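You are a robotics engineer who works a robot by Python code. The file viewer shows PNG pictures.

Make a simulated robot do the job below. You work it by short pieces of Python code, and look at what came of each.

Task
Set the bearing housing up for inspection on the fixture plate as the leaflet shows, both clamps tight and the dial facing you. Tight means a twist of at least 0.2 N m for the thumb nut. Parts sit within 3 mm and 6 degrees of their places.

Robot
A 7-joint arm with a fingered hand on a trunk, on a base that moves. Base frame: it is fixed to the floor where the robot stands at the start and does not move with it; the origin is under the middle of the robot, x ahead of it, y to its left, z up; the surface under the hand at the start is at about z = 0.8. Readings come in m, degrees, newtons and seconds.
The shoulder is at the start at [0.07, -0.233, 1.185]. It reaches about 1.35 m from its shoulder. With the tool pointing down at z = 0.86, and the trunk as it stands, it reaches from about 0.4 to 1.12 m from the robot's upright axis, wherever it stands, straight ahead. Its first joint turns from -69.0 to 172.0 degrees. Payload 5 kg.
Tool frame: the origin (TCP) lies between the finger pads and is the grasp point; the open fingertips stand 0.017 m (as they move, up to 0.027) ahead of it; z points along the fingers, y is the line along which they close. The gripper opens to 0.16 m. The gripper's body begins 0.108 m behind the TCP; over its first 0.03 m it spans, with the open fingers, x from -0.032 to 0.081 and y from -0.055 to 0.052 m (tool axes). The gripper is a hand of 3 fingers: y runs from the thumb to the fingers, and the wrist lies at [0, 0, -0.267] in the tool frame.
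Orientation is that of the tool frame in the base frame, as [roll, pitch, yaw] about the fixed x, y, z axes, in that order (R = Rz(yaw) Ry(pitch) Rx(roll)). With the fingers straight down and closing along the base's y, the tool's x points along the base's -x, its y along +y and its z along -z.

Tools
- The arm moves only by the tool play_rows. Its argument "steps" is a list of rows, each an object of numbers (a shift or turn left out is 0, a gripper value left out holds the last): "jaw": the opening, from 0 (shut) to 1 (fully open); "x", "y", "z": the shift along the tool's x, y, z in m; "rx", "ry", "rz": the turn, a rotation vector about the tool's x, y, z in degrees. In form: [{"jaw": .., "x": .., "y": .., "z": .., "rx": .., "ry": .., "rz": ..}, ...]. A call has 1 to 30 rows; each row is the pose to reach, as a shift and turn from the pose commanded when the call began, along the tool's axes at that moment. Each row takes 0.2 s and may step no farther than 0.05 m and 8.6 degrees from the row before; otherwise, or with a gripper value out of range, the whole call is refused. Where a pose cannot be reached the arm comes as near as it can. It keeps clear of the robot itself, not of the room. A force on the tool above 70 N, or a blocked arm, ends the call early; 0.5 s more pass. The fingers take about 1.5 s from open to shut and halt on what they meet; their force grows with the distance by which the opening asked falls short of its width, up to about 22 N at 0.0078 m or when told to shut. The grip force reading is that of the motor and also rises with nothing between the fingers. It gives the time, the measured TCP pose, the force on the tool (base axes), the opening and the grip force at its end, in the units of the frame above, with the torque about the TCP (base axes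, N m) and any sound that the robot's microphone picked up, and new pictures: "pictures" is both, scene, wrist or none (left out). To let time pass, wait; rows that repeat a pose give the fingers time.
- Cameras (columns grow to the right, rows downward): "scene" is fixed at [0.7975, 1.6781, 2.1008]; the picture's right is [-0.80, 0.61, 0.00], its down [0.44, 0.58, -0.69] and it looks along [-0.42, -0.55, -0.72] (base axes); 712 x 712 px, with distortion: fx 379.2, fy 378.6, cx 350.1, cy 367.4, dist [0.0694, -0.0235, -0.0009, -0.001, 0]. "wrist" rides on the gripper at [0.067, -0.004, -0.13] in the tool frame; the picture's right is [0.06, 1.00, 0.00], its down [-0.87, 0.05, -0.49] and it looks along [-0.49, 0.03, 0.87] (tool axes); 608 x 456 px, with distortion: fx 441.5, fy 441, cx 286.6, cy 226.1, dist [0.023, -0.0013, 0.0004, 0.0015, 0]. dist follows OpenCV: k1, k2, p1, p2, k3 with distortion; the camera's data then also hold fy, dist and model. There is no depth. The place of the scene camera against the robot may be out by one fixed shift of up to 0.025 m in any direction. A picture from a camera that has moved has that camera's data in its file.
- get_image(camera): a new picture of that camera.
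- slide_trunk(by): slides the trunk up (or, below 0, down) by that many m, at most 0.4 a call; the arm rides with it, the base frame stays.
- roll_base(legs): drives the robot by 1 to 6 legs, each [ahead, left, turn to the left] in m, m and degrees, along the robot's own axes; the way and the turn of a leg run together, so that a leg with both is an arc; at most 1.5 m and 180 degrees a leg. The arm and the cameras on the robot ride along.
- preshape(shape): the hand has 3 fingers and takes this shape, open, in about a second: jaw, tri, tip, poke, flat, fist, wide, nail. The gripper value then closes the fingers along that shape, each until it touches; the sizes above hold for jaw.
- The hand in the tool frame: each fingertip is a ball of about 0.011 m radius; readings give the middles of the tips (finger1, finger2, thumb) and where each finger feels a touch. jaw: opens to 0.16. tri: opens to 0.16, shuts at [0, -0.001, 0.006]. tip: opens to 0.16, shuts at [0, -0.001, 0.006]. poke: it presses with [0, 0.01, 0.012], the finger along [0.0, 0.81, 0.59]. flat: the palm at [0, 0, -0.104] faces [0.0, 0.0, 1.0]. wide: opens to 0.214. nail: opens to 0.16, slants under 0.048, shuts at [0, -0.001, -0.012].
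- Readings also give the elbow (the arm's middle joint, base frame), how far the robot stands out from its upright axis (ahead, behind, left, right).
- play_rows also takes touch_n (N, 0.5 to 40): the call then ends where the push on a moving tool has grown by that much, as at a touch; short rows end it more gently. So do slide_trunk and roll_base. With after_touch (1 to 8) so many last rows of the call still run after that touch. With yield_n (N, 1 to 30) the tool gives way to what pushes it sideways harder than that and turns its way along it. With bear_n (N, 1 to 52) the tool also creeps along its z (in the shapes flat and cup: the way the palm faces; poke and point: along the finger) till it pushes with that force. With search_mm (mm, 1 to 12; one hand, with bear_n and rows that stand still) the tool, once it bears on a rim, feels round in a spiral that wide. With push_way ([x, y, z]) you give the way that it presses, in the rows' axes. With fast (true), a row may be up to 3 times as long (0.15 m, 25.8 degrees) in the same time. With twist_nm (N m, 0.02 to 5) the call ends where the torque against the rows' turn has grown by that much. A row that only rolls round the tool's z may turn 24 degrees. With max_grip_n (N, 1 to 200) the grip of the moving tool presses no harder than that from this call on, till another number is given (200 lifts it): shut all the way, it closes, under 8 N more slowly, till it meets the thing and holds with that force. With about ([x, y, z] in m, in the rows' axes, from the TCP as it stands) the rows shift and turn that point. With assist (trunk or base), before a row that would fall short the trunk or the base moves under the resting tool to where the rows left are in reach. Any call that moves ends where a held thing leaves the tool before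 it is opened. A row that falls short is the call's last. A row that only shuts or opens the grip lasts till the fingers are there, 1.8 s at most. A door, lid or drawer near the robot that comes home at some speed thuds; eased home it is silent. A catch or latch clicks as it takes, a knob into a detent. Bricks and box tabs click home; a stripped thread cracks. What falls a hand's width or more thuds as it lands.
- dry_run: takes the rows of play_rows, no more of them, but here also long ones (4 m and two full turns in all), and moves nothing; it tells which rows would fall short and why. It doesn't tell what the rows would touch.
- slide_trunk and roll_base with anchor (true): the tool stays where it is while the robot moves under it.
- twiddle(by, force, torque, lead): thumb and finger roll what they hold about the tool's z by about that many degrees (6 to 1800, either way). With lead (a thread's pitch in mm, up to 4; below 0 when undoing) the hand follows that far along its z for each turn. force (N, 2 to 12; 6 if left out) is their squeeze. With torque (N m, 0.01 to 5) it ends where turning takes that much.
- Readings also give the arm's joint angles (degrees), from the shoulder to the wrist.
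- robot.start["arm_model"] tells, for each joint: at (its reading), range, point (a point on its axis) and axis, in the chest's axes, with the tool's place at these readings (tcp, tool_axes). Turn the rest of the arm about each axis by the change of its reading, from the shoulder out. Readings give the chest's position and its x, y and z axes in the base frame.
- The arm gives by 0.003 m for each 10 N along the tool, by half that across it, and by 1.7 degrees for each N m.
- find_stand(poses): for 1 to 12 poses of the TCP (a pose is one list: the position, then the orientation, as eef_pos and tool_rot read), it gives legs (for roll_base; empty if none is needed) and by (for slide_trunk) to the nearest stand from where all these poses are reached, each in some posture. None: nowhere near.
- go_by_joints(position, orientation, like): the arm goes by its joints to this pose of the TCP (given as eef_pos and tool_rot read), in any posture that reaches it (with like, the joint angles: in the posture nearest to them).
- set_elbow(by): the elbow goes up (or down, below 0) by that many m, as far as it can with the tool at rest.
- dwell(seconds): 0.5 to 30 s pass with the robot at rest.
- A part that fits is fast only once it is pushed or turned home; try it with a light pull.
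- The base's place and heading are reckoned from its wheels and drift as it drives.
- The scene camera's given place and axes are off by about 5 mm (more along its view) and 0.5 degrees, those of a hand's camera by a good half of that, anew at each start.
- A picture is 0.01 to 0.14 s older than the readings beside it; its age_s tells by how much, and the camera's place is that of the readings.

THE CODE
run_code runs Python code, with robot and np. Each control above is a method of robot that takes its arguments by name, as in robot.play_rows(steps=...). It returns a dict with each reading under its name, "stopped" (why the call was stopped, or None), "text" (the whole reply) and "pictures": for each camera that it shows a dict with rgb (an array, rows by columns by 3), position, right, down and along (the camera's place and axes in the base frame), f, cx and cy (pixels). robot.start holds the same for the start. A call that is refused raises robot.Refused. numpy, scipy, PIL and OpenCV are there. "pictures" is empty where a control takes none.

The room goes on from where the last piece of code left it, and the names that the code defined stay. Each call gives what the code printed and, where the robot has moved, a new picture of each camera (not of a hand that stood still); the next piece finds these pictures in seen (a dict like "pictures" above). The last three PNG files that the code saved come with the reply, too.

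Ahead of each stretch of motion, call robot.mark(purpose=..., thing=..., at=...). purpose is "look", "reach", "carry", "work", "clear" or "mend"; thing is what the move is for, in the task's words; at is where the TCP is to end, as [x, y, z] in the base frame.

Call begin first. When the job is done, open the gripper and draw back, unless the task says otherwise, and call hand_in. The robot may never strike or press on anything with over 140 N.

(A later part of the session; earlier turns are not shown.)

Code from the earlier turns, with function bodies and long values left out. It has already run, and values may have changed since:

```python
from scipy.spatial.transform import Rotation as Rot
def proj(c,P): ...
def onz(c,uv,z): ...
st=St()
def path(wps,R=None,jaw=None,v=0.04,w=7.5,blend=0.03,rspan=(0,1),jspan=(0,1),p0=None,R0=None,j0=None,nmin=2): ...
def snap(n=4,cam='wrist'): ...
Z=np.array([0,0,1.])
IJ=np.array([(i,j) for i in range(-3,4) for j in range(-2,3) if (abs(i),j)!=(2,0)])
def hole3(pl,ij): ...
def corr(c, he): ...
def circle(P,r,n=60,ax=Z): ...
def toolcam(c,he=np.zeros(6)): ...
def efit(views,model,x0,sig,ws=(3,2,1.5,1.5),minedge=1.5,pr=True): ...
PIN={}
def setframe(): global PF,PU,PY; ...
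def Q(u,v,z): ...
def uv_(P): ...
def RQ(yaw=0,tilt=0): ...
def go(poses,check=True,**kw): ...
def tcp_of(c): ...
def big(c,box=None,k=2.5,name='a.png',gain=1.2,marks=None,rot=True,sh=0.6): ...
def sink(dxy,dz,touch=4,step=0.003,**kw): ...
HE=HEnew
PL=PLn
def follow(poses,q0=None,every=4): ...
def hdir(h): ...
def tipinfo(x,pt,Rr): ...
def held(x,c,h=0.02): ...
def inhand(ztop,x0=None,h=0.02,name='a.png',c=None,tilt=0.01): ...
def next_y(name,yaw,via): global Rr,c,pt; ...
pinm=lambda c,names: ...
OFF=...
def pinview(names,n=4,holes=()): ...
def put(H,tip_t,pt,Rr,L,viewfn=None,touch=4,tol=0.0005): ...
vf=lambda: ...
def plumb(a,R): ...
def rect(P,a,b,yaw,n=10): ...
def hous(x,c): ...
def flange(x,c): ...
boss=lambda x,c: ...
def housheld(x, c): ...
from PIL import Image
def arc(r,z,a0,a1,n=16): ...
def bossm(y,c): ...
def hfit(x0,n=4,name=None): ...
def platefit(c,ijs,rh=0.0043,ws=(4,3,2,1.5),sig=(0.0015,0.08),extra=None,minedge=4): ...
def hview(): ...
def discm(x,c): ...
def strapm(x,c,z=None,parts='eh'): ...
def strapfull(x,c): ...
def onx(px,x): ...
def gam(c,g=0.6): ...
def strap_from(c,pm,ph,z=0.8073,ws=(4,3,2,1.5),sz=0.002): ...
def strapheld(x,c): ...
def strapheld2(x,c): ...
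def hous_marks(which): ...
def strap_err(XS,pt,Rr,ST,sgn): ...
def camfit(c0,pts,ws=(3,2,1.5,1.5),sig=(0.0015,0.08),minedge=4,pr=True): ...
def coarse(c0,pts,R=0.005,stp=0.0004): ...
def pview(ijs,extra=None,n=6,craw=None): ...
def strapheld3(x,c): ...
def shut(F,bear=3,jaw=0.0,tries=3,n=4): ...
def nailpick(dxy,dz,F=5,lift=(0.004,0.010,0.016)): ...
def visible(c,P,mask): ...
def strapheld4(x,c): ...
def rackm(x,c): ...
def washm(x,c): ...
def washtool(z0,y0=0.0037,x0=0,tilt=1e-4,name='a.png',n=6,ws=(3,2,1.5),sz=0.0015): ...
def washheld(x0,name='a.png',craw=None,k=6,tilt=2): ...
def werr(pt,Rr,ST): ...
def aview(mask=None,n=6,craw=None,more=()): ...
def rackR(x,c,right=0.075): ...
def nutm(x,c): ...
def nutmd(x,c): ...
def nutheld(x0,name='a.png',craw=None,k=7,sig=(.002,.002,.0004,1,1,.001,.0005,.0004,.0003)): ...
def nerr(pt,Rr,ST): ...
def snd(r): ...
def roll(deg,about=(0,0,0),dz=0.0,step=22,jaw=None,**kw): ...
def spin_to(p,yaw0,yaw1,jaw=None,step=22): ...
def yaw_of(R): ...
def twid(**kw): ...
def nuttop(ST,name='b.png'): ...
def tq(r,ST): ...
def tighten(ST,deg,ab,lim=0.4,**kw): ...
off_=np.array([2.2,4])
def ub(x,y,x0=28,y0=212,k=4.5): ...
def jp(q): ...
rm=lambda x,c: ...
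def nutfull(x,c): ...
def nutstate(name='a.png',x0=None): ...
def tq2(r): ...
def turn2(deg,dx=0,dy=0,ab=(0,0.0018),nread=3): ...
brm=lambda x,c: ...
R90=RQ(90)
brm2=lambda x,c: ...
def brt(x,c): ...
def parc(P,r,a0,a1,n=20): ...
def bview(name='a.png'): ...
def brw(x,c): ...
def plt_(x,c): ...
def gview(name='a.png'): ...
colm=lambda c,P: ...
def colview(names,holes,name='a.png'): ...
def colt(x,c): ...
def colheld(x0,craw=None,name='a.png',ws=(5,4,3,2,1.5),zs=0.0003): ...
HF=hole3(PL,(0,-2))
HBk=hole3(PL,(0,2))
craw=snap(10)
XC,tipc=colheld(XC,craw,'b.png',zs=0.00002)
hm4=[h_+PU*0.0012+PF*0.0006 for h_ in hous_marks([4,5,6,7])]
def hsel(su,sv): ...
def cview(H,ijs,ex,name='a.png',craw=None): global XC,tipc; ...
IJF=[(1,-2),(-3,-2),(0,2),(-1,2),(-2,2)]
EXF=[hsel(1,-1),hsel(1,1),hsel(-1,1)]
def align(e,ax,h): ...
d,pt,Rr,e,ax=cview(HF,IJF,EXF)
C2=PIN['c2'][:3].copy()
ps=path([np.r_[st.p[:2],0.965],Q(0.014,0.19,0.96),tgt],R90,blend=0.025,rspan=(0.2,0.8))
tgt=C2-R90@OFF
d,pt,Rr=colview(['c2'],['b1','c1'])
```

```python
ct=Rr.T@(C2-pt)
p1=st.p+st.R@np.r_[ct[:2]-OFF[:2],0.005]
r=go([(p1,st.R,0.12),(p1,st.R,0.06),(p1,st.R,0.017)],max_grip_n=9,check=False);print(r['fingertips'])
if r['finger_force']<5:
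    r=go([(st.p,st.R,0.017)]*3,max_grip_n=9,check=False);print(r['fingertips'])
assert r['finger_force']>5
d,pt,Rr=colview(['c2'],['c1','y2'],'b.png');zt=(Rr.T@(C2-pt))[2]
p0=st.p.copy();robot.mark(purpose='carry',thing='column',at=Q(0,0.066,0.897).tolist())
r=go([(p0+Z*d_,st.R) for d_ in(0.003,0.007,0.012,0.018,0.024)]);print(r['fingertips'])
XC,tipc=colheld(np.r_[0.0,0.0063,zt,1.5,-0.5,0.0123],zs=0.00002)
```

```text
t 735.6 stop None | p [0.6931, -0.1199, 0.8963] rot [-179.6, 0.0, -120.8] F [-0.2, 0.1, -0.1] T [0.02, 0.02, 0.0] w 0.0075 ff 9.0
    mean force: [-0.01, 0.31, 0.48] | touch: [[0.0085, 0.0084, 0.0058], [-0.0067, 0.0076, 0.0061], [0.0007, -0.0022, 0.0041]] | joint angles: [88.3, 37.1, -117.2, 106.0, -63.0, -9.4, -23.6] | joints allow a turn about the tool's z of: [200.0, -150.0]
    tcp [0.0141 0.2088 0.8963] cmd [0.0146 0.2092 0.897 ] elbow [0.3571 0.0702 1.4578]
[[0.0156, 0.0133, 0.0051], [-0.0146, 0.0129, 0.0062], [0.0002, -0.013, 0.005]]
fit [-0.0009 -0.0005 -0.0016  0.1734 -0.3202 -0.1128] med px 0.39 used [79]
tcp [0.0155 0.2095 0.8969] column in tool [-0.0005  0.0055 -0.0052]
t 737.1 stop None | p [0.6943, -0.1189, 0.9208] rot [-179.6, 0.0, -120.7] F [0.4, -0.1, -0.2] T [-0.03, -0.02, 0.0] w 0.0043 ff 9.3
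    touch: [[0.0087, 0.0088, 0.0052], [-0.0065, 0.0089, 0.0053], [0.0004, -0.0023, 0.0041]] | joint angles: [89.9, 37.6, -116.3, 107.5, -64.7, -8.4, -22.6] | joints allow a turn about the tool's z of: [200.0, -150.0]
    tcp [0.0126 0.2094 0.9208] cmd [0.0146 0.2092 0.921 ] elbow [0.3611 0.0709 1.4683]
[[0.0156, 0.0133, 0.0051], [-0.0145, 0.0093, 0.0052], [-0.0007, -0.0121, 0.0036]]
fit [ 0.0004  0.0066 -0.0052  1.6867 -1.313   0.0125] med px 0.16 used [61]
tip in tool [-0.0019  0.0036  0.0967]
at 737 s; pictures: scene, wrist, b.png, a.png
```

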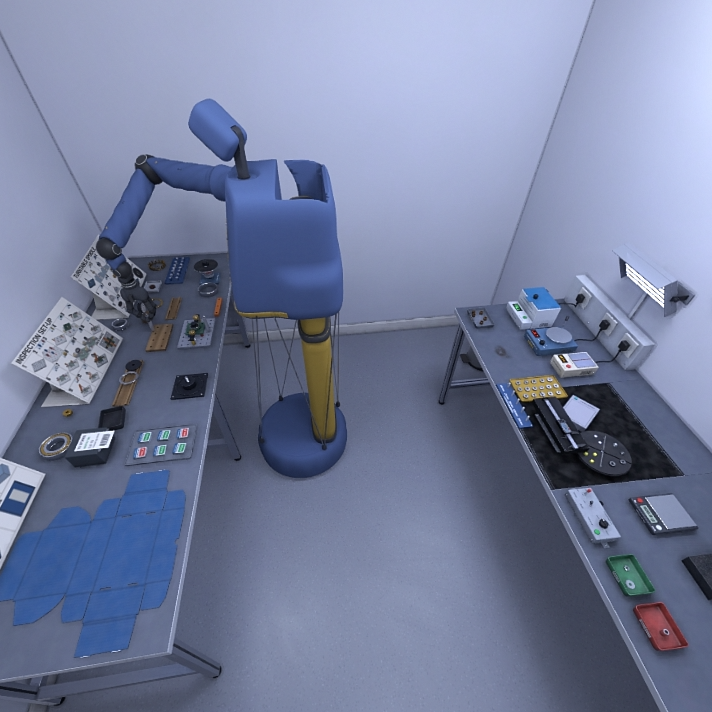

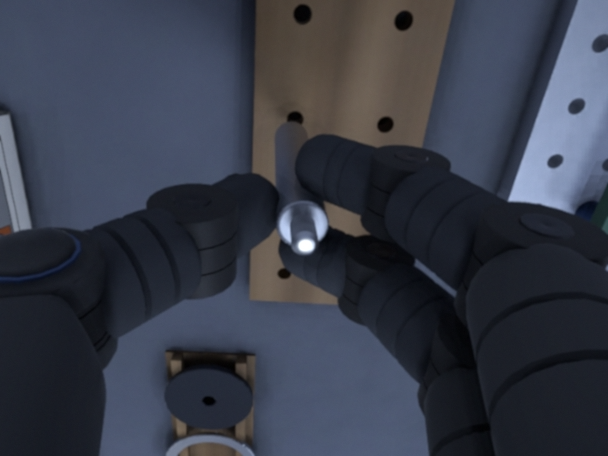

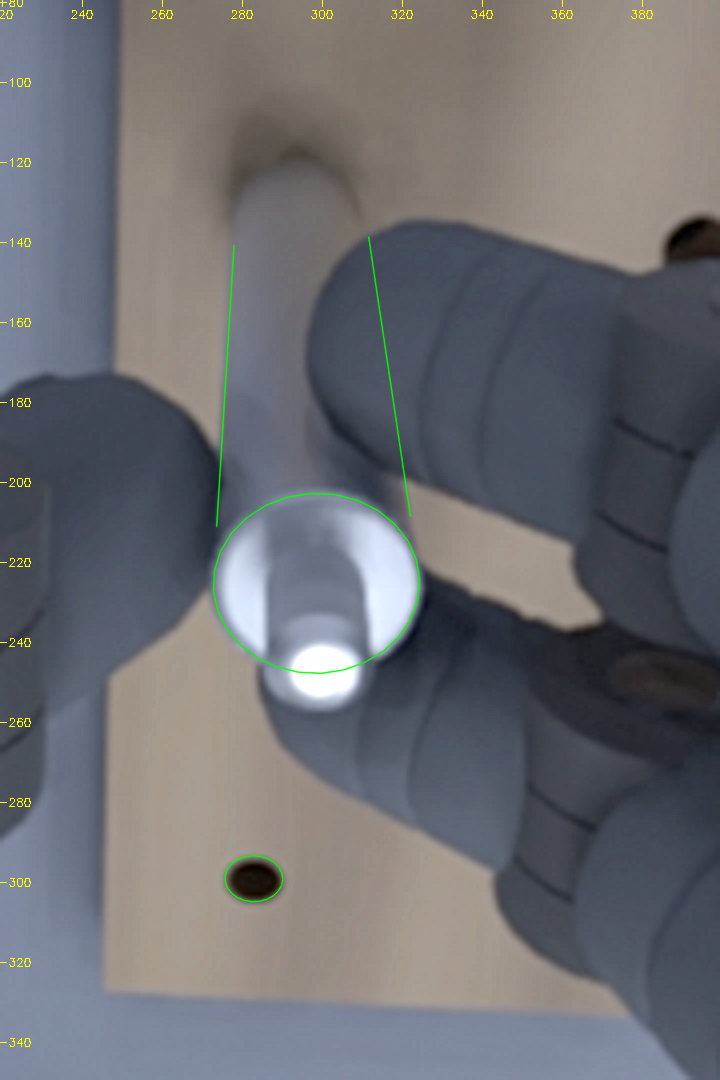

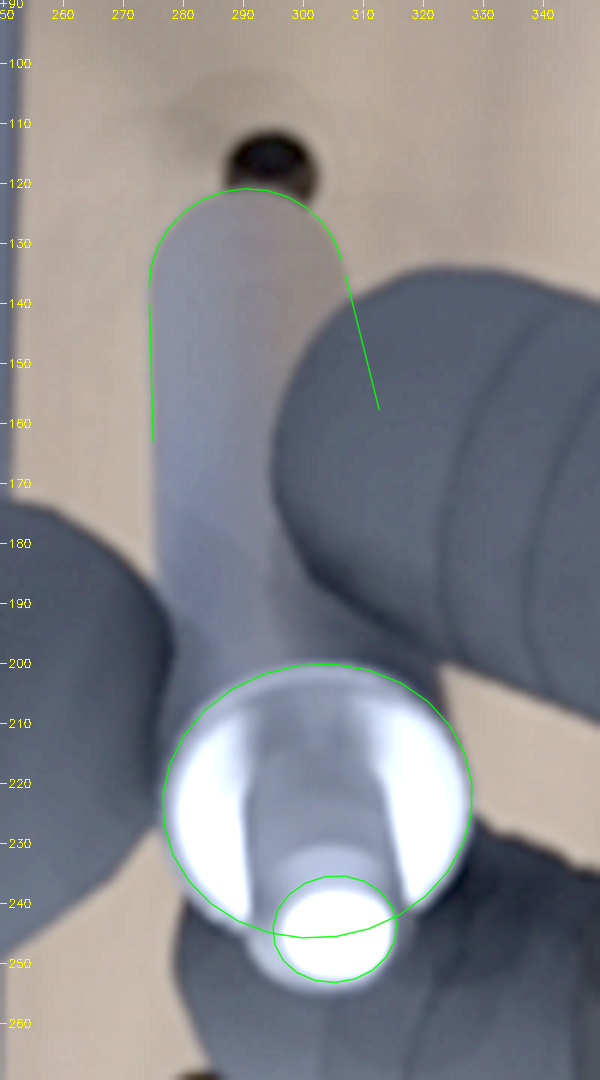

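```python
st.p,st.R=tcp_of(corr(snap(1),HE))
Rc=R90@Rot.from_rotvec([-XC[3],-XC[4],0],degrees=True).as_matrix()
tgt=HBk+Z*0.012+PF*0.002-Rc@tipc
r=go(path([(st.p+tgt)/2+Z*0.015,tgt],Rc,blend=0.07,v=0.024));print(r['fingertips'])
craw=snap(10)
IJB=[(1,2),(-3,2)];EXB=[hsel(1,1),hsel(1,-1)]
big(gam(corr(craw,HE)),None,1.8,'b.png',1.1,marks=[circle(hole3(PL,ij),0.0041,20) for ij in IJ]+hm4)
```

```text
t 739.2 stop None | p [0.5791, -0.0355, 0.919] rot [178.2, -1.5, -120.8] F [-0.4, 0.8, 0.2] T [-0.01, -0.06, -0.01] w 0.004 ff 8.9
    touch: [[0.0076, 0.01, 0.0061], [-0.0061, 0.0076, 0.005], [-0.0003, -0.0028, 0.0035]] | joint angles: [88.3, 38.9, -118.1, 123.3, -67.7, -15.4, -9.0] | joints allow a turn about the tool's z of: [180.0, -160.0]
    tcp [-0.0006  0.0677  0.919 ] cmd [-0.0003  0.0684  0.9209] elbow [0.3716 0.0626 1.4567]
[[0.0156, 0.0133, 0.0051], [-0.015, 0.0094, 0.0048], [-0.0002, -0.0112, 0.0038]]
at 739 s; pictures: scene, wrist, b.png
```

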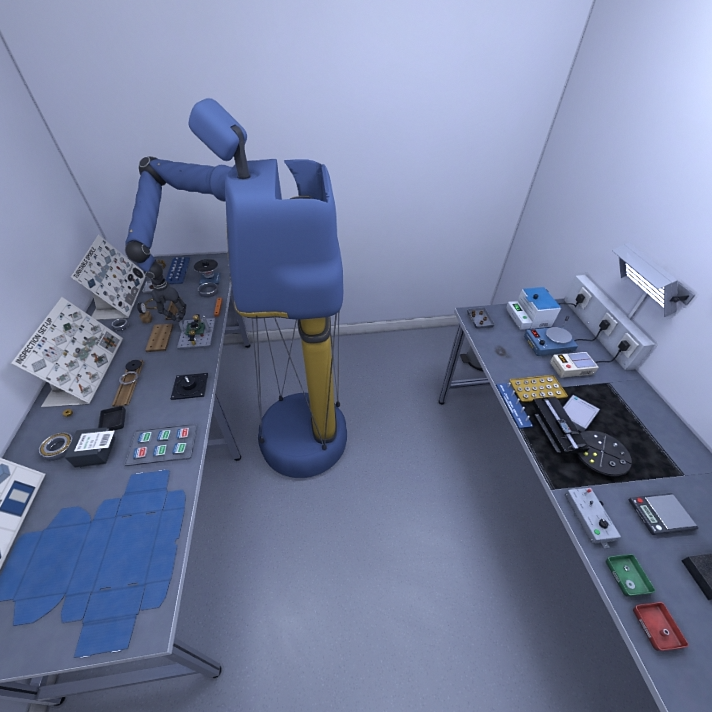

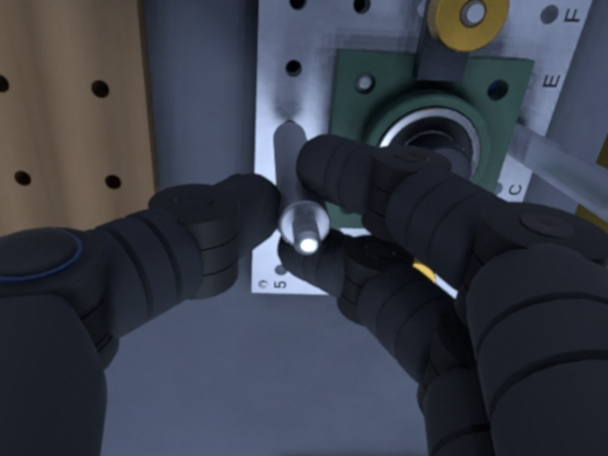

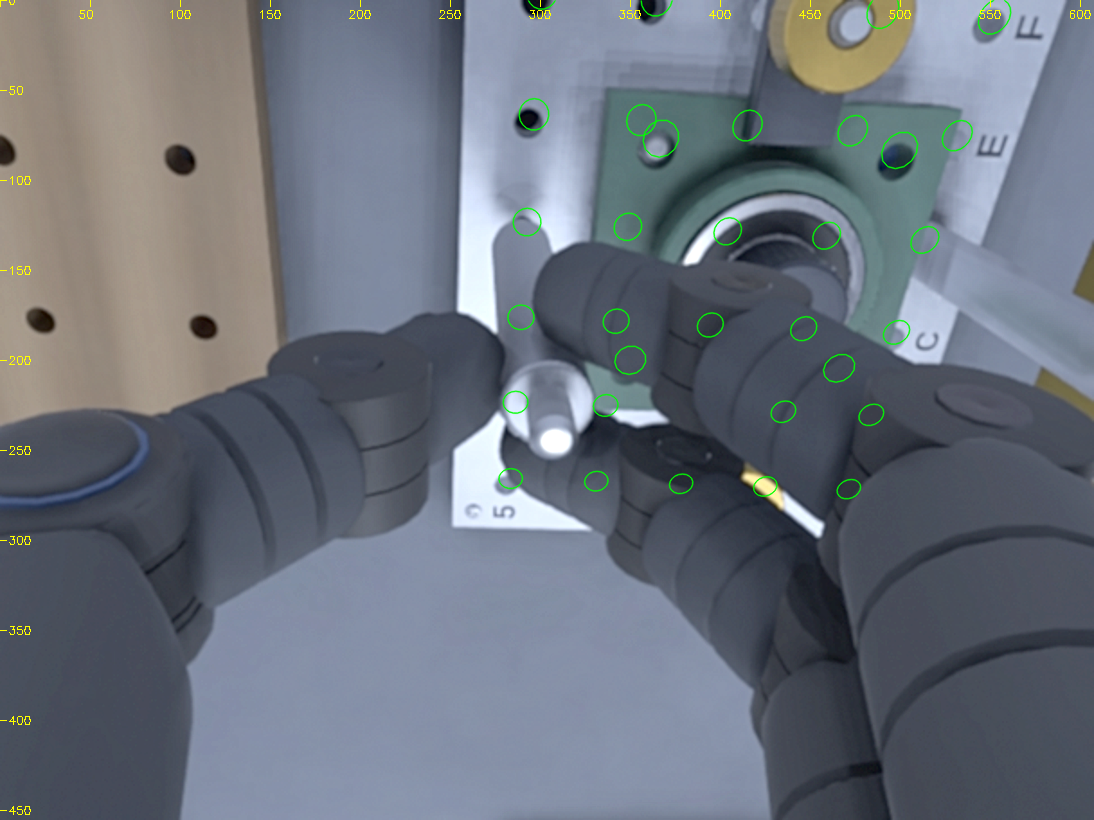

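```python
IJB=[(1,2),(2,-2)];EXB=[hsel(1,1),hsel(1,-1),parc(hole3(PL,(-3,2)),0.0041,90,220,10),parc(hole3(PL,(2,1)),0.0041,110,250,10),parc(hole3(PL,(2,2)),0.0041,130,230,8)]
d,pt,Rr,e,ax=cview(HBk,IJB,EXB,'b.png',craw)
robot.mark(purpose='work',thing='column',at=Q(0,0.066,0.897).tolist())
r=align(e,ax,0.003)
d,pt,Rr,e,ax=cview(HBk,IJB,EXB)
```

```text
fit [-0.0018  0.0043  0.0021 -1.1645 -0.433  -0.0919] med px 0.23 used [91]
tcp [0.002  0.0686 0.9174] cmd [-0.0003  0.0684  0.9209] meas [-0.0006  0.0677  0.919 ]
fit [ 0.0004  0.0069 -0.0052  2.2772 -1.503   0.0131] med px 0.16 used [62]
tip in tool [-0.0023  0.0028  0.0966]
tip - hole [0.0009 0.0012 0.0086] lean deg [0.7919 0.4127]
t 739.9 stop None | p [0.5784, -0.0341, 0.9144] rot [178.6, -2.5, -120.8] F [0.4, 0.6, -0.7] T [-0.01, 0.02, -0.02] w 0.004 ff 9.0
    touch: [[0.0079, 0.0099, 0.0059], [-0.0065, 0.0064, 0.0058], [-0.0004, -0.0023, 0.0038]] | joint angles: [88.0, 37.9, -118.4, 123.0, -68.3, -16.1, -7.9] | joints allow a turn about the tool's z of: [180.0, -170.0]
    tcp [-0.0014  0.0664  0.9144] cmd [-0.0025  0.0665  0.9152] elbow [0.3634 0.0673 1.4558]
fit [-0.0017  0.004   0.0016 -1.114  -0.4528 -0.0867] med px 0.25 used [93]
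tcp [0.0003 0.0677 0.9129] cmd [-0.0025  0.0665  0.9152] meas [-0.0014  0.0664  0.9144]
fit [ 0.0003  0.0069 -0.0052  2.2925 -1.4652  0.0132] med px 0.21 used [63]
tip in tool [-0.0023  0.0028  0.0966]
tip - hole [0.0009 0.0009 0.0041] lean deg [-0.2646  0.1034]
at 740 s; pictures: scene, wrist, b.png, a.png
```

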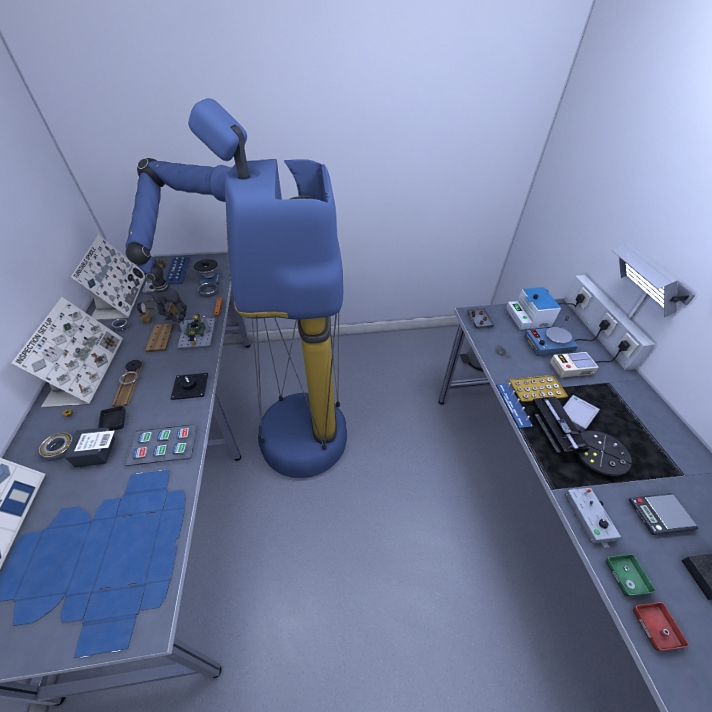

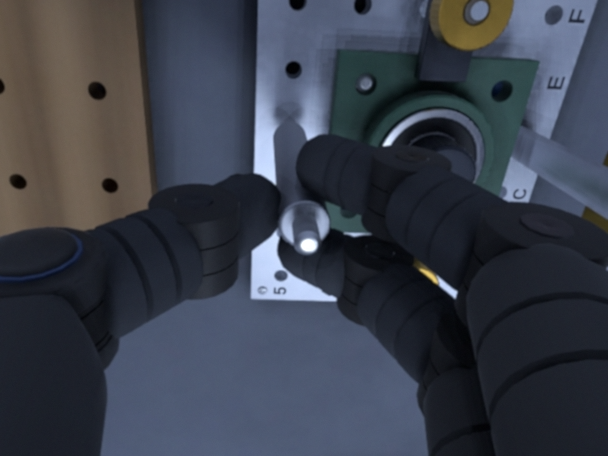

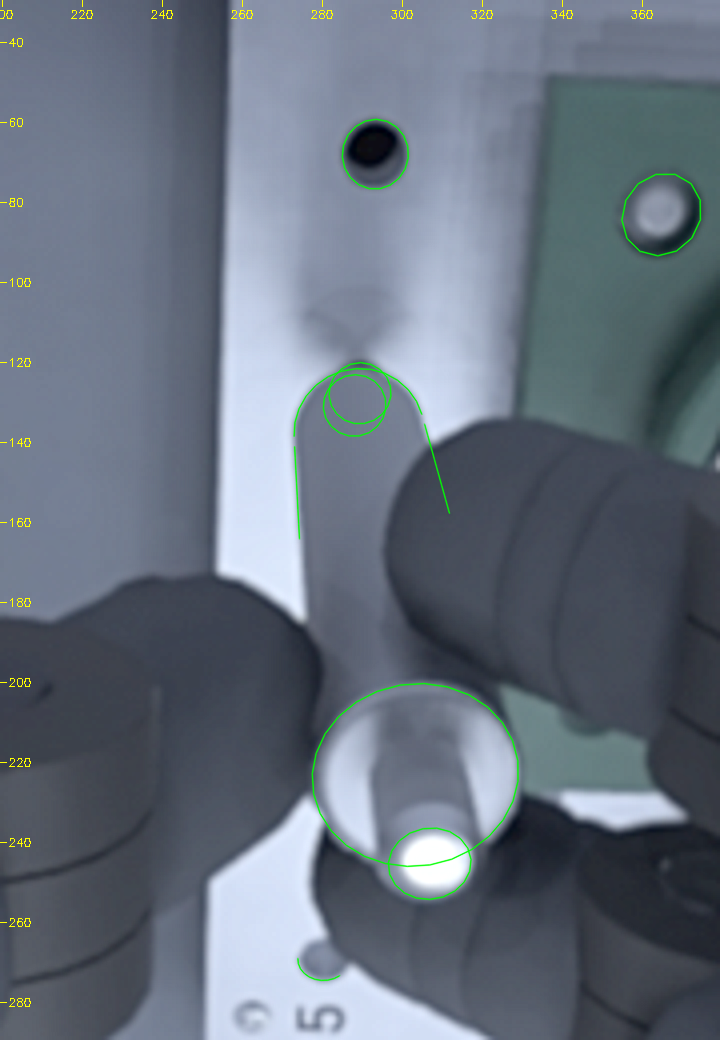

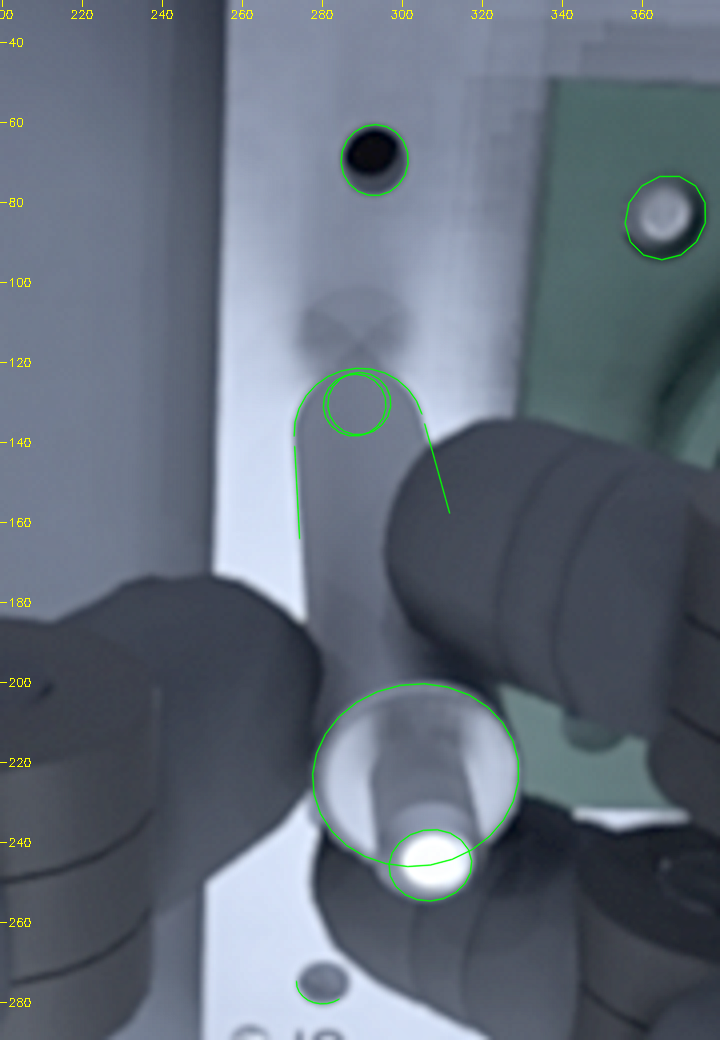

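```python
r=sink(-e*0.8,-0.019,touch=3.5,step=0.002)
d,pt,Rr,e,ax=cview(HBk,IJB,EXB)
sc=snap(10,'scene');px_=proj(sc,Q(0.215,-0.075,0.81))+off_
big(sc,(int(px_[0])-45,int(px_[1])-35,int(px_[0])+25,int(px_[1])+35),13,'c.png',1.3)
```

```text
t 742.3 stop None | p [0.5772, -0.033, 0.8962] rot [178.6, -2.5, -120.8] F [0.3, -0.2, 1.5] T [0.04, -0.03, 0.01] w 0.0044 ff 8.8
    touch: [[0.0079, 0.0103, 0.0061], [-0.0071, 0.0073, 0.0053], [-0.0001, -0.0021, 0.0044]] | joint angles: [86.9, 37.4, -119.3, 121.9, -67.0, -17.2, -8.8] | joints allow a turn about the tool's z of: [180.0, -160.0]
    tcp [-0.0018  0.0648  0.8962] cmd [-0.0033  0.0658  0.8962] elbow [0.3601 0.0674 1.4425]
fit [-0.002   0.0035  0.0021 -1.0296 -0.5419 -0.1419] med px 0.23 used [93]
tcp [-0.0004  0.0667  0.8943] cmd [-0.0033  0.0658  0.8962] meas [-0.0018  0.0648  0.8962]
fit [ 0.0005  0.007  -0.0052  2.4192 -1.8286  0.0134] med px 0.24 used [67]
tip in tool [-0.0028  0.0027  0.0966]
tip - hole [-0.0003 -0.     -0.0144] lean deg [0.0985 0.0092]
at 742 s; pictures: scene, wrist, a.png, c.png
```

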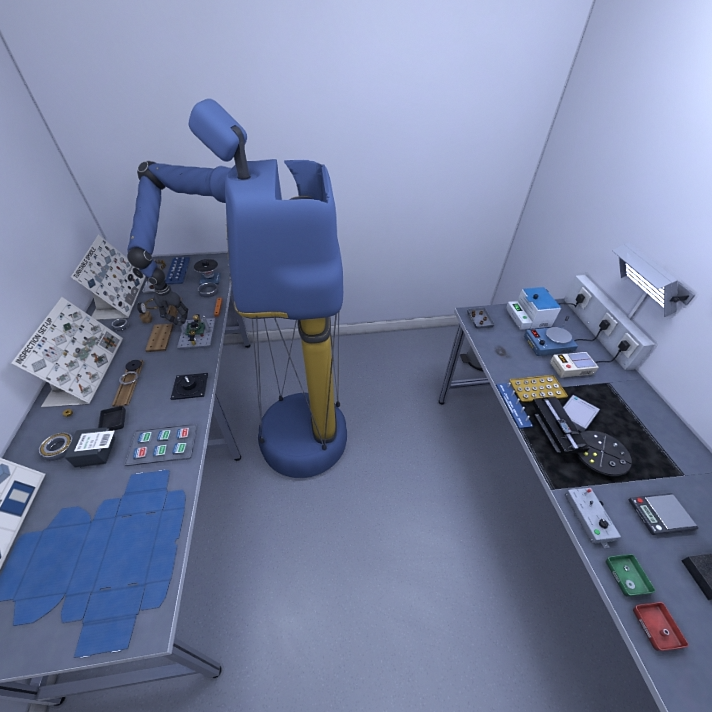

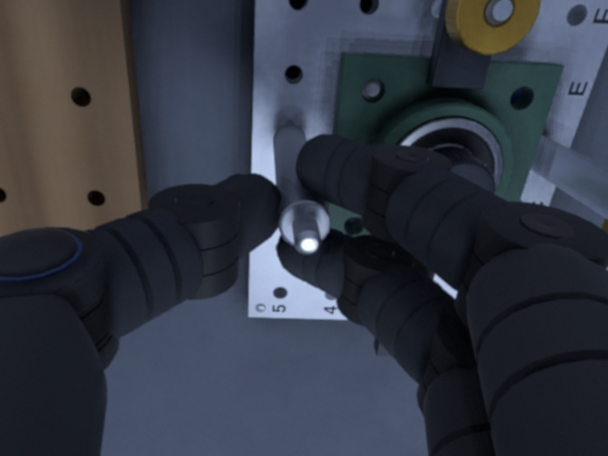

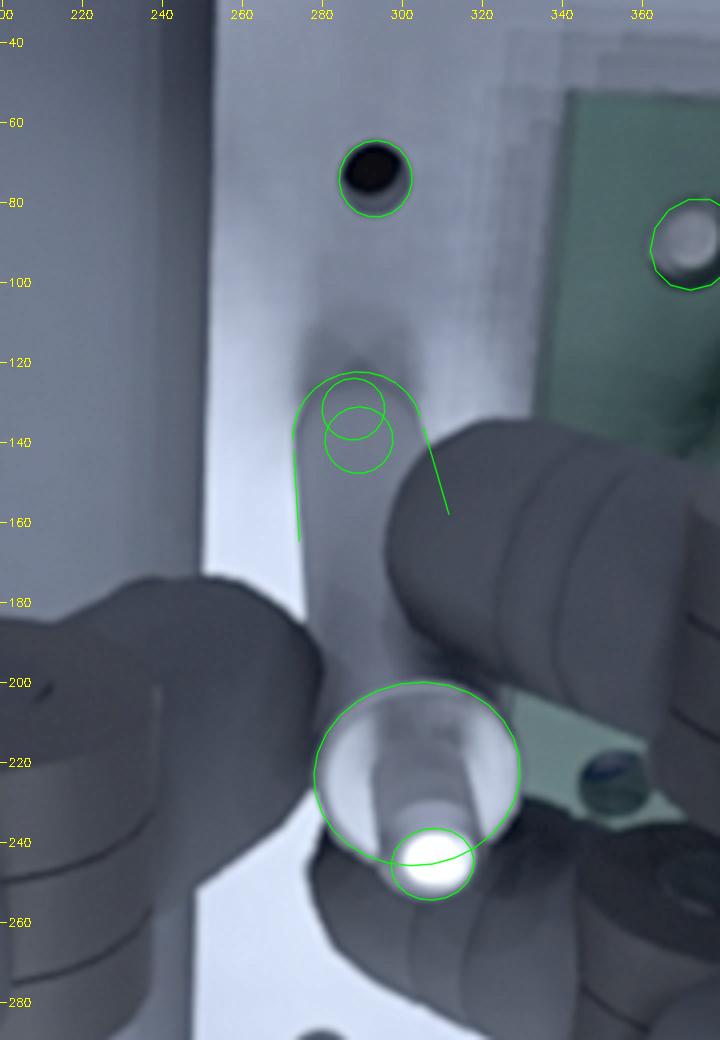

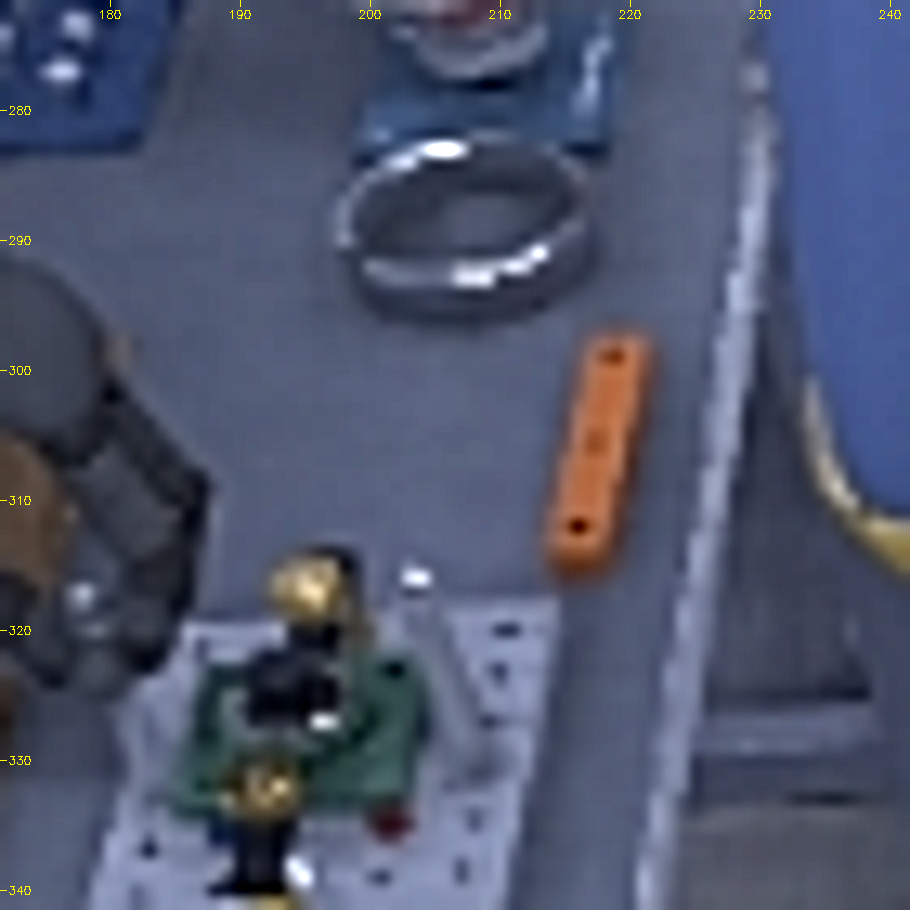

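```python
robot.mark(purpose='clear',thing='column',at=Q(0,0.066,0.945).tolist())
r=go([(st.p,st.R,0.16)],check=False,quiet=True)
st.p,st.R=tcp_of(corr(snap(1),HE));st.thing='bridge'
robot.mark(purpose='reach',thing='bridge',at=Q(0.225,-0.075,0.817).tolist())
ps=path([np.r_[st.p[:2],0.965],Q(0.15,-0.03,0.955),Q(0.222,-0.075,0.905),Q(0.222,-0.075,0.875)],R90,jaw=0.28,blend=0.03,rspan=(0.2,0.8),jspan=(0.25,0.7))
follow(ps)
r=go(ps,max_grip_n=200)
K20=corr(snap(8),HE);big(gam(K20),None,1.8,'a.png',1.1)
```

```text
0 [  88.   38. -119.  122.  -67.  -16.   -9.] err 0.0 [0.3646 0.0691 1.4523]
4 [  92.   52. -120.  133.  -69.  -17.  -13.] err 0.0 [ 0.4673 -0.0151  1.4839]
8 [  89.   71. -126.  134.  -62.  -24.  -34.] err 0.0 [ 0.5749 -0.1792  1.4624]
10 [  86.   72. -127.  131.  -57.  -27.  -40.] err 0.0 [ 0.5782 -0.1889  1.4485]
t 746.6 stop None | p [0.3435, -0.1569, 0.8727] rot [-179.8, -0.1, -120.6] F [0.4, -0.3, 0.1] T [-0.02, -0.01, -0.01] w 0.0445 ff 0.2
    joint angles: [82.8, 72.6, -123.6, 131.5, -58.9, -27.8, -38.9] | joints allow a turn about the tool's z of: [210.0, -130.0]
    tcp [ 0.2238 -0.0733  0.8727] cmd [ 0.222 -0.075  0.875] elbow [ 0.5774 -0.196   1.4398]
at 747 s; pictures: scene, wrist, a.png
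```

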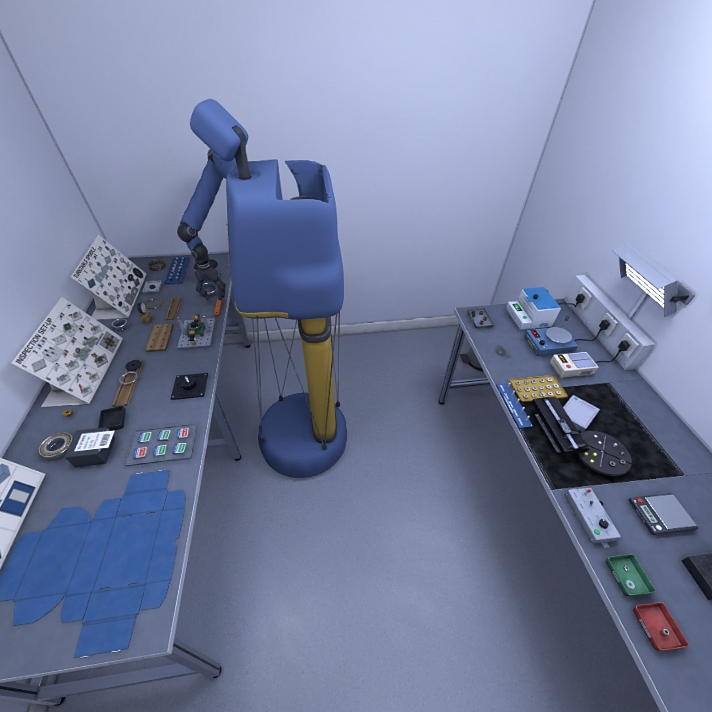

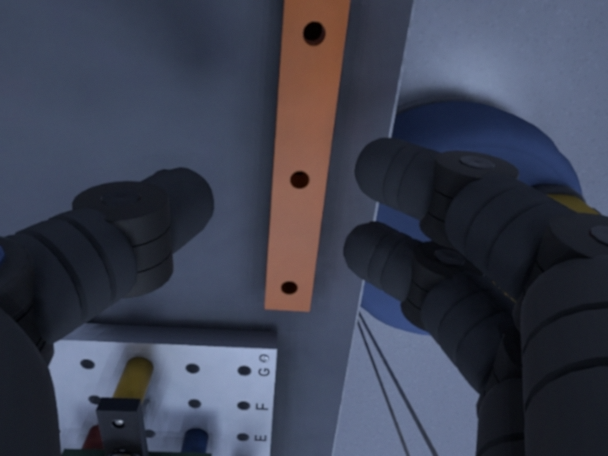

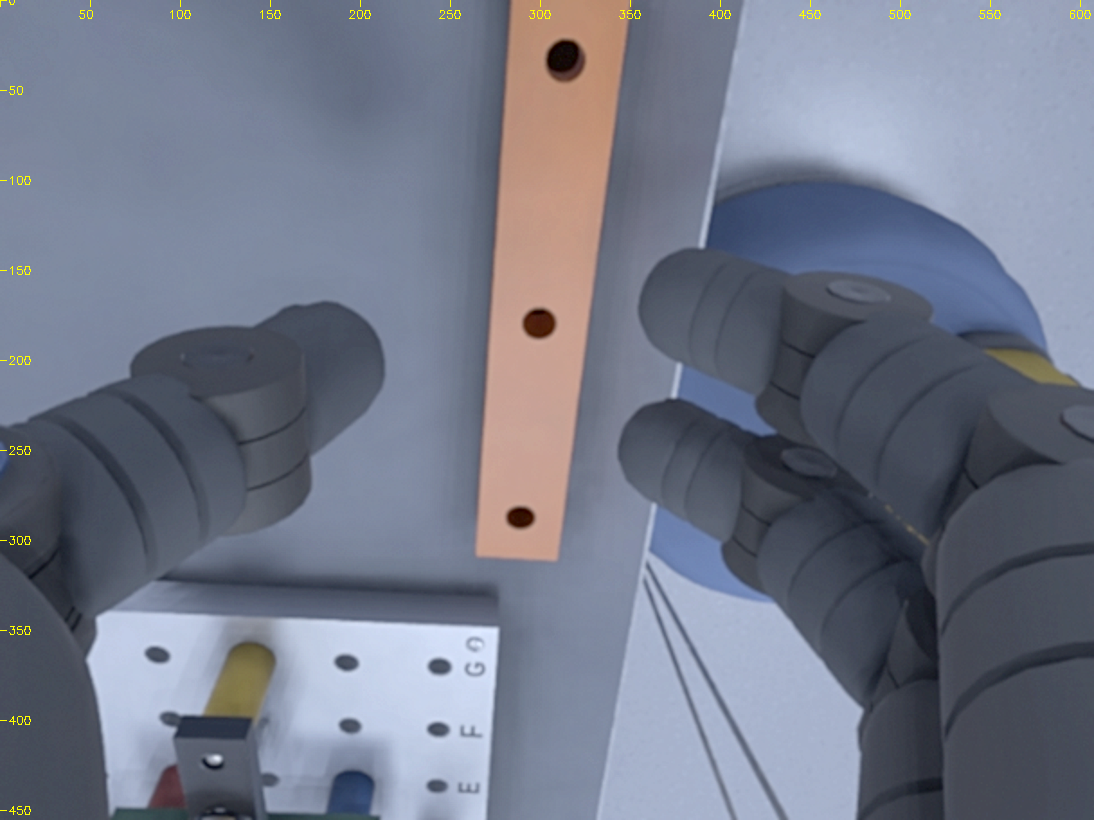

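```python
def brg(x,c):
    a_=hdir(0) if False else (PU*np.cos(np.radians(x[3]))+PF*np.sin(np.radians(x[3])));b_=np.cross(Z,a_);P=Q(*x[:3])
    L=[circle(P+a_*s,r_,24) for s,r_ in((0.06,x[5]),(0,x[6]),(-0.06,x[5]))]
    t=np.linspace(-0.07,0.068,24)[:,None]
    L+=[P+a_*t+b_*x[4],P+a_*t-b_*x[4],P-a_*x[7]+b_*np.linspace(-0.011,0.011,8)[:,None]]
    return L
u0=[uv_(onz(K20,np.array(p_),0.8125)) for p_ in((314,33),(299.5,179.5),(289,287.5))];print(u0)
XG=efit([gam(K20)],brg,[u0[1][0],u0[1][1],0.8125,np.degrees(np.arctan2(u0[0][1]-u0[2][1],u0[0][0]-u0[2][0])),0.013,0.0043,0.0043,0.074],[.002,.002,.003,1,.001,.0004,.0004,.001],ws=(3,2,1.5))
big(gam(K20),(240,0,380,330),3.2,'a.png',1.0,marks=brg(XG,K20))
c_=dict(K20);tiles=[np.array(Image.fromarray(gam(K20,0.5)['rgb']).crop((x_-16,y_-16,x_+16,y_+16)).resize((384,384),Image.BICUBIC)) for x_,y_ in((314,33),(300,180),(289,288))]
Image.fromarray(np.hstack(tiles)).save('b.png');print(uv_(tcp_of(K20)[0]))
```

```text
[array([ 0.2703, -0.0821,  0.8125]), array([ 0.2094, -0.0812,  0.8125]), array([ 0.1484, -0.0802,  0.8125])]
fit [ 0.2103 -0.0809  0.8149 -0.8874  0.0121  0.0039  0.004   0.0751] med px 0.11 used [128]
[ 0.2227 -0.073   0.8737]
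at 747 s; pictures: a.png, b.png
```

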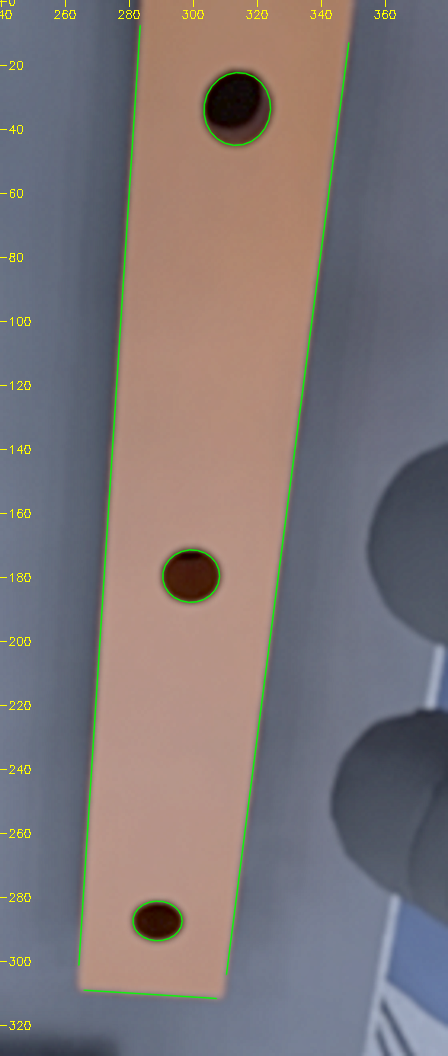

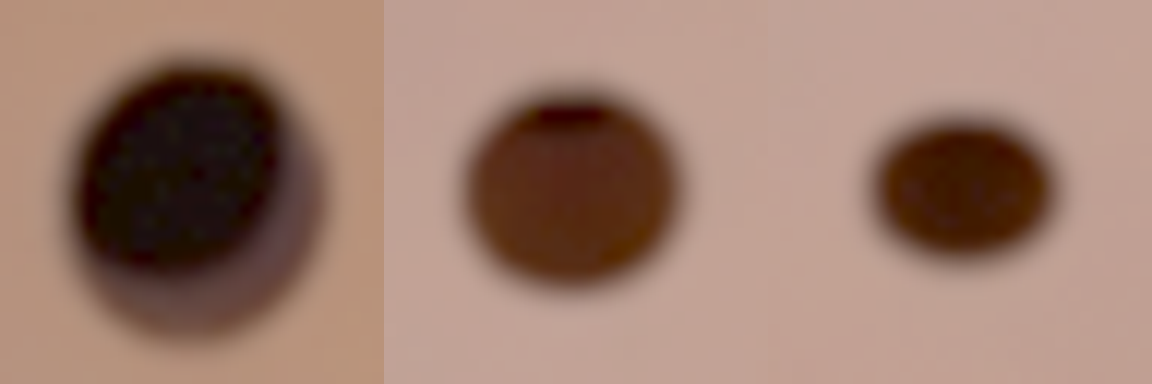

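```python
st.p,st.R=tcp_of(K20)
Rg=RQ(90+XG[3]);tgt=Q(XG[0],XG[1],0.828)-Rg@np.array([-0.008,0.0003,0])
r=go(path([np.r_[tgt[:2],0.85],tgt],Rg,jaw=0.22,v=0.018,blend=0.015))
craw=snap(8);tc=toolcam(craw,HE);K21=corr(craw,HE);pt,Rr=tcp_of(K21)
def brt_(x,c):
    M=Rot.from_rotvec(x[3:6],degrees=True).as_matrix()
    L=[arc(0.00395,0,0,360,24)+[s,0,0] for s in(0.06,0,-0.06)]
    for sy in(1,-1): L.append(np.c_[np.linspace(0.032,0.06,8),np.full(8,sy*0.0121),np.zeros(8)])
    L.append(np.c_[np.linspace(-0.07,-0.035,8),np.full(8,-0.0121),np.zeros(8)])
    L.append(np.c_[np.full(6,-0.0751),np.linspace(-0.011,0.005,6),np.zeros(6)])
    return [l@M.T+x[:3] for l in L]
x0=np.r_[Rr.T@(Q(*XG[:3])-pt),0,0,0]
XGt=efit([gam(tc)],brt_,x0,[.002,.002,.002,.5,.5,.7],ws=(7,5,3,2,1.5))
big(gam(tc),(200,0,400,380),2.8,'a.png',1.0,marks=brt_(XGt,tc))
```

```text
t 747.7 stop None | p [0.3352, -0.1461, 0.827] rot [-180.0, -0.2, -121.3] F [0.7, 0.8, 0.2] T [0.0, -0.01, -0.03] w 0.0355 ff 0.0
    joint angles: [77.4, 70.3, -124.3, 128.4, -53.4, -30.8, -41.0] | joints allow a turn about the tool's z of: [210.0, -130.0]
    tcp [ 0.2187 -0.0859  0.827 ] cmd [ 0.2183 -0.0807  0.828 ] elbow [ 0.5697 -0.18    1.4173]
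fit [-0.0071 -0.0018  0.012  -0.1088 -0.1565  0.23  ] med px 0.22 used [102]
at 748 s; pictures: scene, wrist, a.png
```

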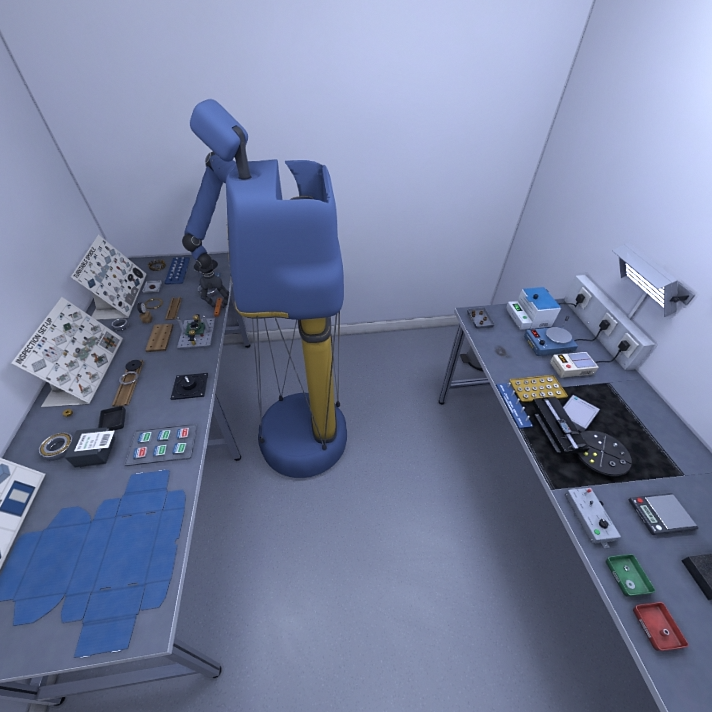

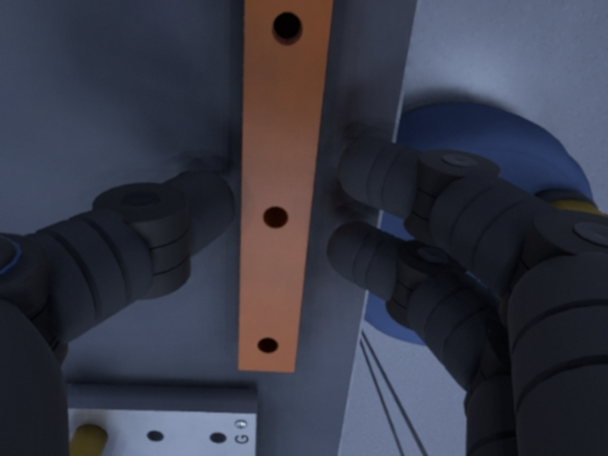

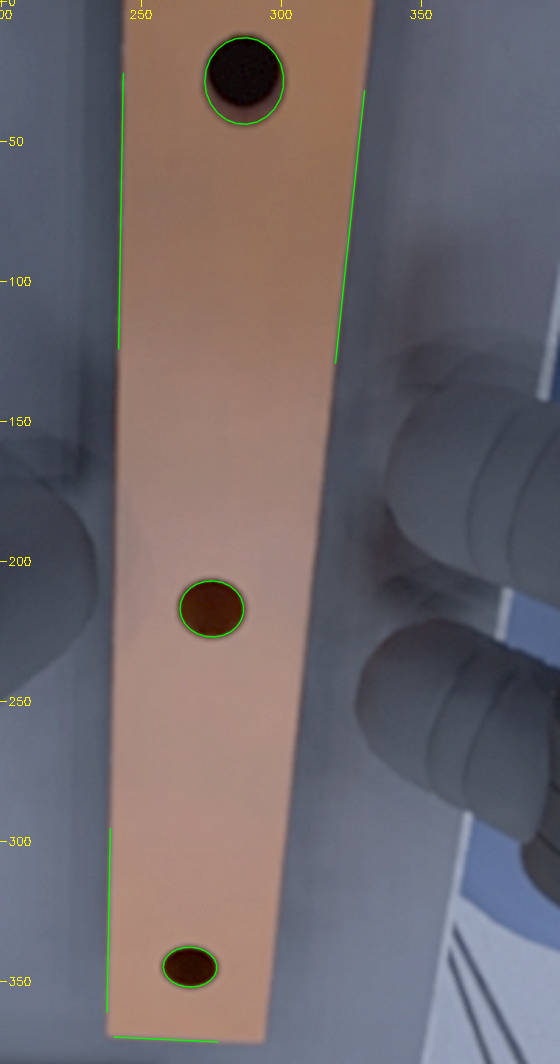

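```python
r=sink(st.R@np.array([0,XGt[1]-0.0003,0]),-0.014,touch=2.5,step=0.003);print(r['fingertips'])
assert r['stopped']
r=shut(16,bear=2)
assert r['finger_force']>11
p0=st.p.copy();robot.mark(purpose='carry',thing='bridge',at=Q(0,-0.008,0.921).tolist())
r=go([(p0+Z*d_,st.R) for d_ in(0.003,0.008,0.014,0.014,0.014)]);print(r['fingertips'])
craw=snap(8);tc=toolcam(craw,HE)
XGt=efit([gam(tc)],brt_,np.r_[XGt[0],0.0003,0.003,0,0,0],[.002,.002,.002,1,.7,.7],ws=(7,5,3,2,1.5))
big(gam(tc),(200,0,400,400),2.6,'a.png',1.0,marks=brt_(XGt,tc))
```

```text
t 749.1 stop stopped in row 5: the force on the tool changed by as much as was asked; the commanded pose now lies on the row's line, as far along as the tool got | p [0.3387, -0.1469, 0.819] rot [-179.9, -0.1, -121.1] F [-0.2, 0.5, 1.7] T [0.03, 0.05, -0.03] w 0.0352 ff 0.0
    touch: [[0.0126, 0.027, 0.0195], [-0.0164, 0.0271, 0.0197], -] | joint angles: [74.1, 70.1, -121.4, 127.2, -53.3, -31.0, -42.0] | joints allow a turn about the tool's z of: [210.0, -130.0] | stopped in row 5: the force on the tool changed by as much as was asked; the commanded pose now lies on the row's line, as far along as the tool got
    tcp [ 0.2177 -0.0825  0.819 ] cmd [ 0.2177 -0.0825  0.819 ] elbow [ 0.5669 -0.1839  1.4095]
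[[0.0147, 0.028, 0.0065], [-0.0147, 0.0285, 0.0068], [-0.0002, -0.0306, 0.0053]]
t 750.7 stop None | p [0.3389, -0.147, 0.8186] rot [180.0, -0.1, -121.1] F [1.2, 0.2, -0.1] T [-0.01, 0.02, 0.0] w 0.0198 ff 16.5
    mean force: [-0.15, 0.0, 0.66] | touch: [[0.0151, 0.0124, 0.0078], [-0.0148, 0.0119, 0.006], [-0.0005, -0.013, 0.0052]] | joint angles: [74.1, 70.1, -121.4, 127.1, -53.2, -31.0, -42.1] | joints allow a turn about the tool's z of: [210.0, -130.0]
    tcp [ 0.2176 -0.0823  0.8186] cmd [ 0.2176 -0.0823  0.8186] elbow [ 0.5691 -0.179   1.4097]
[[0.015, 0.0202, 0.0059], [-0.0148, 0.0204, 0.0061], [0.0003, -0.0214, 0.0048]]
t 751.8 stop None | p [0.338, -0.1479, 0.832] rot [180.0, 0.0, -121.1] F [-0.1, 0.1, -0.9] T [0.0, -0.02, -0.02] w 0.0198 ff 15.8
    mean force: [0.02, 0.23, -1.56] | touch: [[0.0151, 0.0129, 0.0059], [-0.0146, 0.0118, 0.0056], [-0.0005, -0.0112, 0.0056]] | joint angles: [75.0, 70.9, -120.7, 128.4, -55.0, -30.5, -41.1] | joints allow a turn about the tool's z of: [210.0, -130.0]
    tcp [ 0.2189 -0.0826  0.832 ] cmd [ 0.2176 -0.0823  0.8326] elbow [ 0.5742 -0.1842  1.4117]
[[0.015, 0.0202, 0.0059], [-0.0148, 0.0204, 0.0061], [0.0003, -0.0214, 0.0048]]
fit [-0.0058  0.      0.0033  0.2922  0.1269  0.0926] med px 0.20 used [98]
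at 752 s; pictures: scene, wrist, a.png
```

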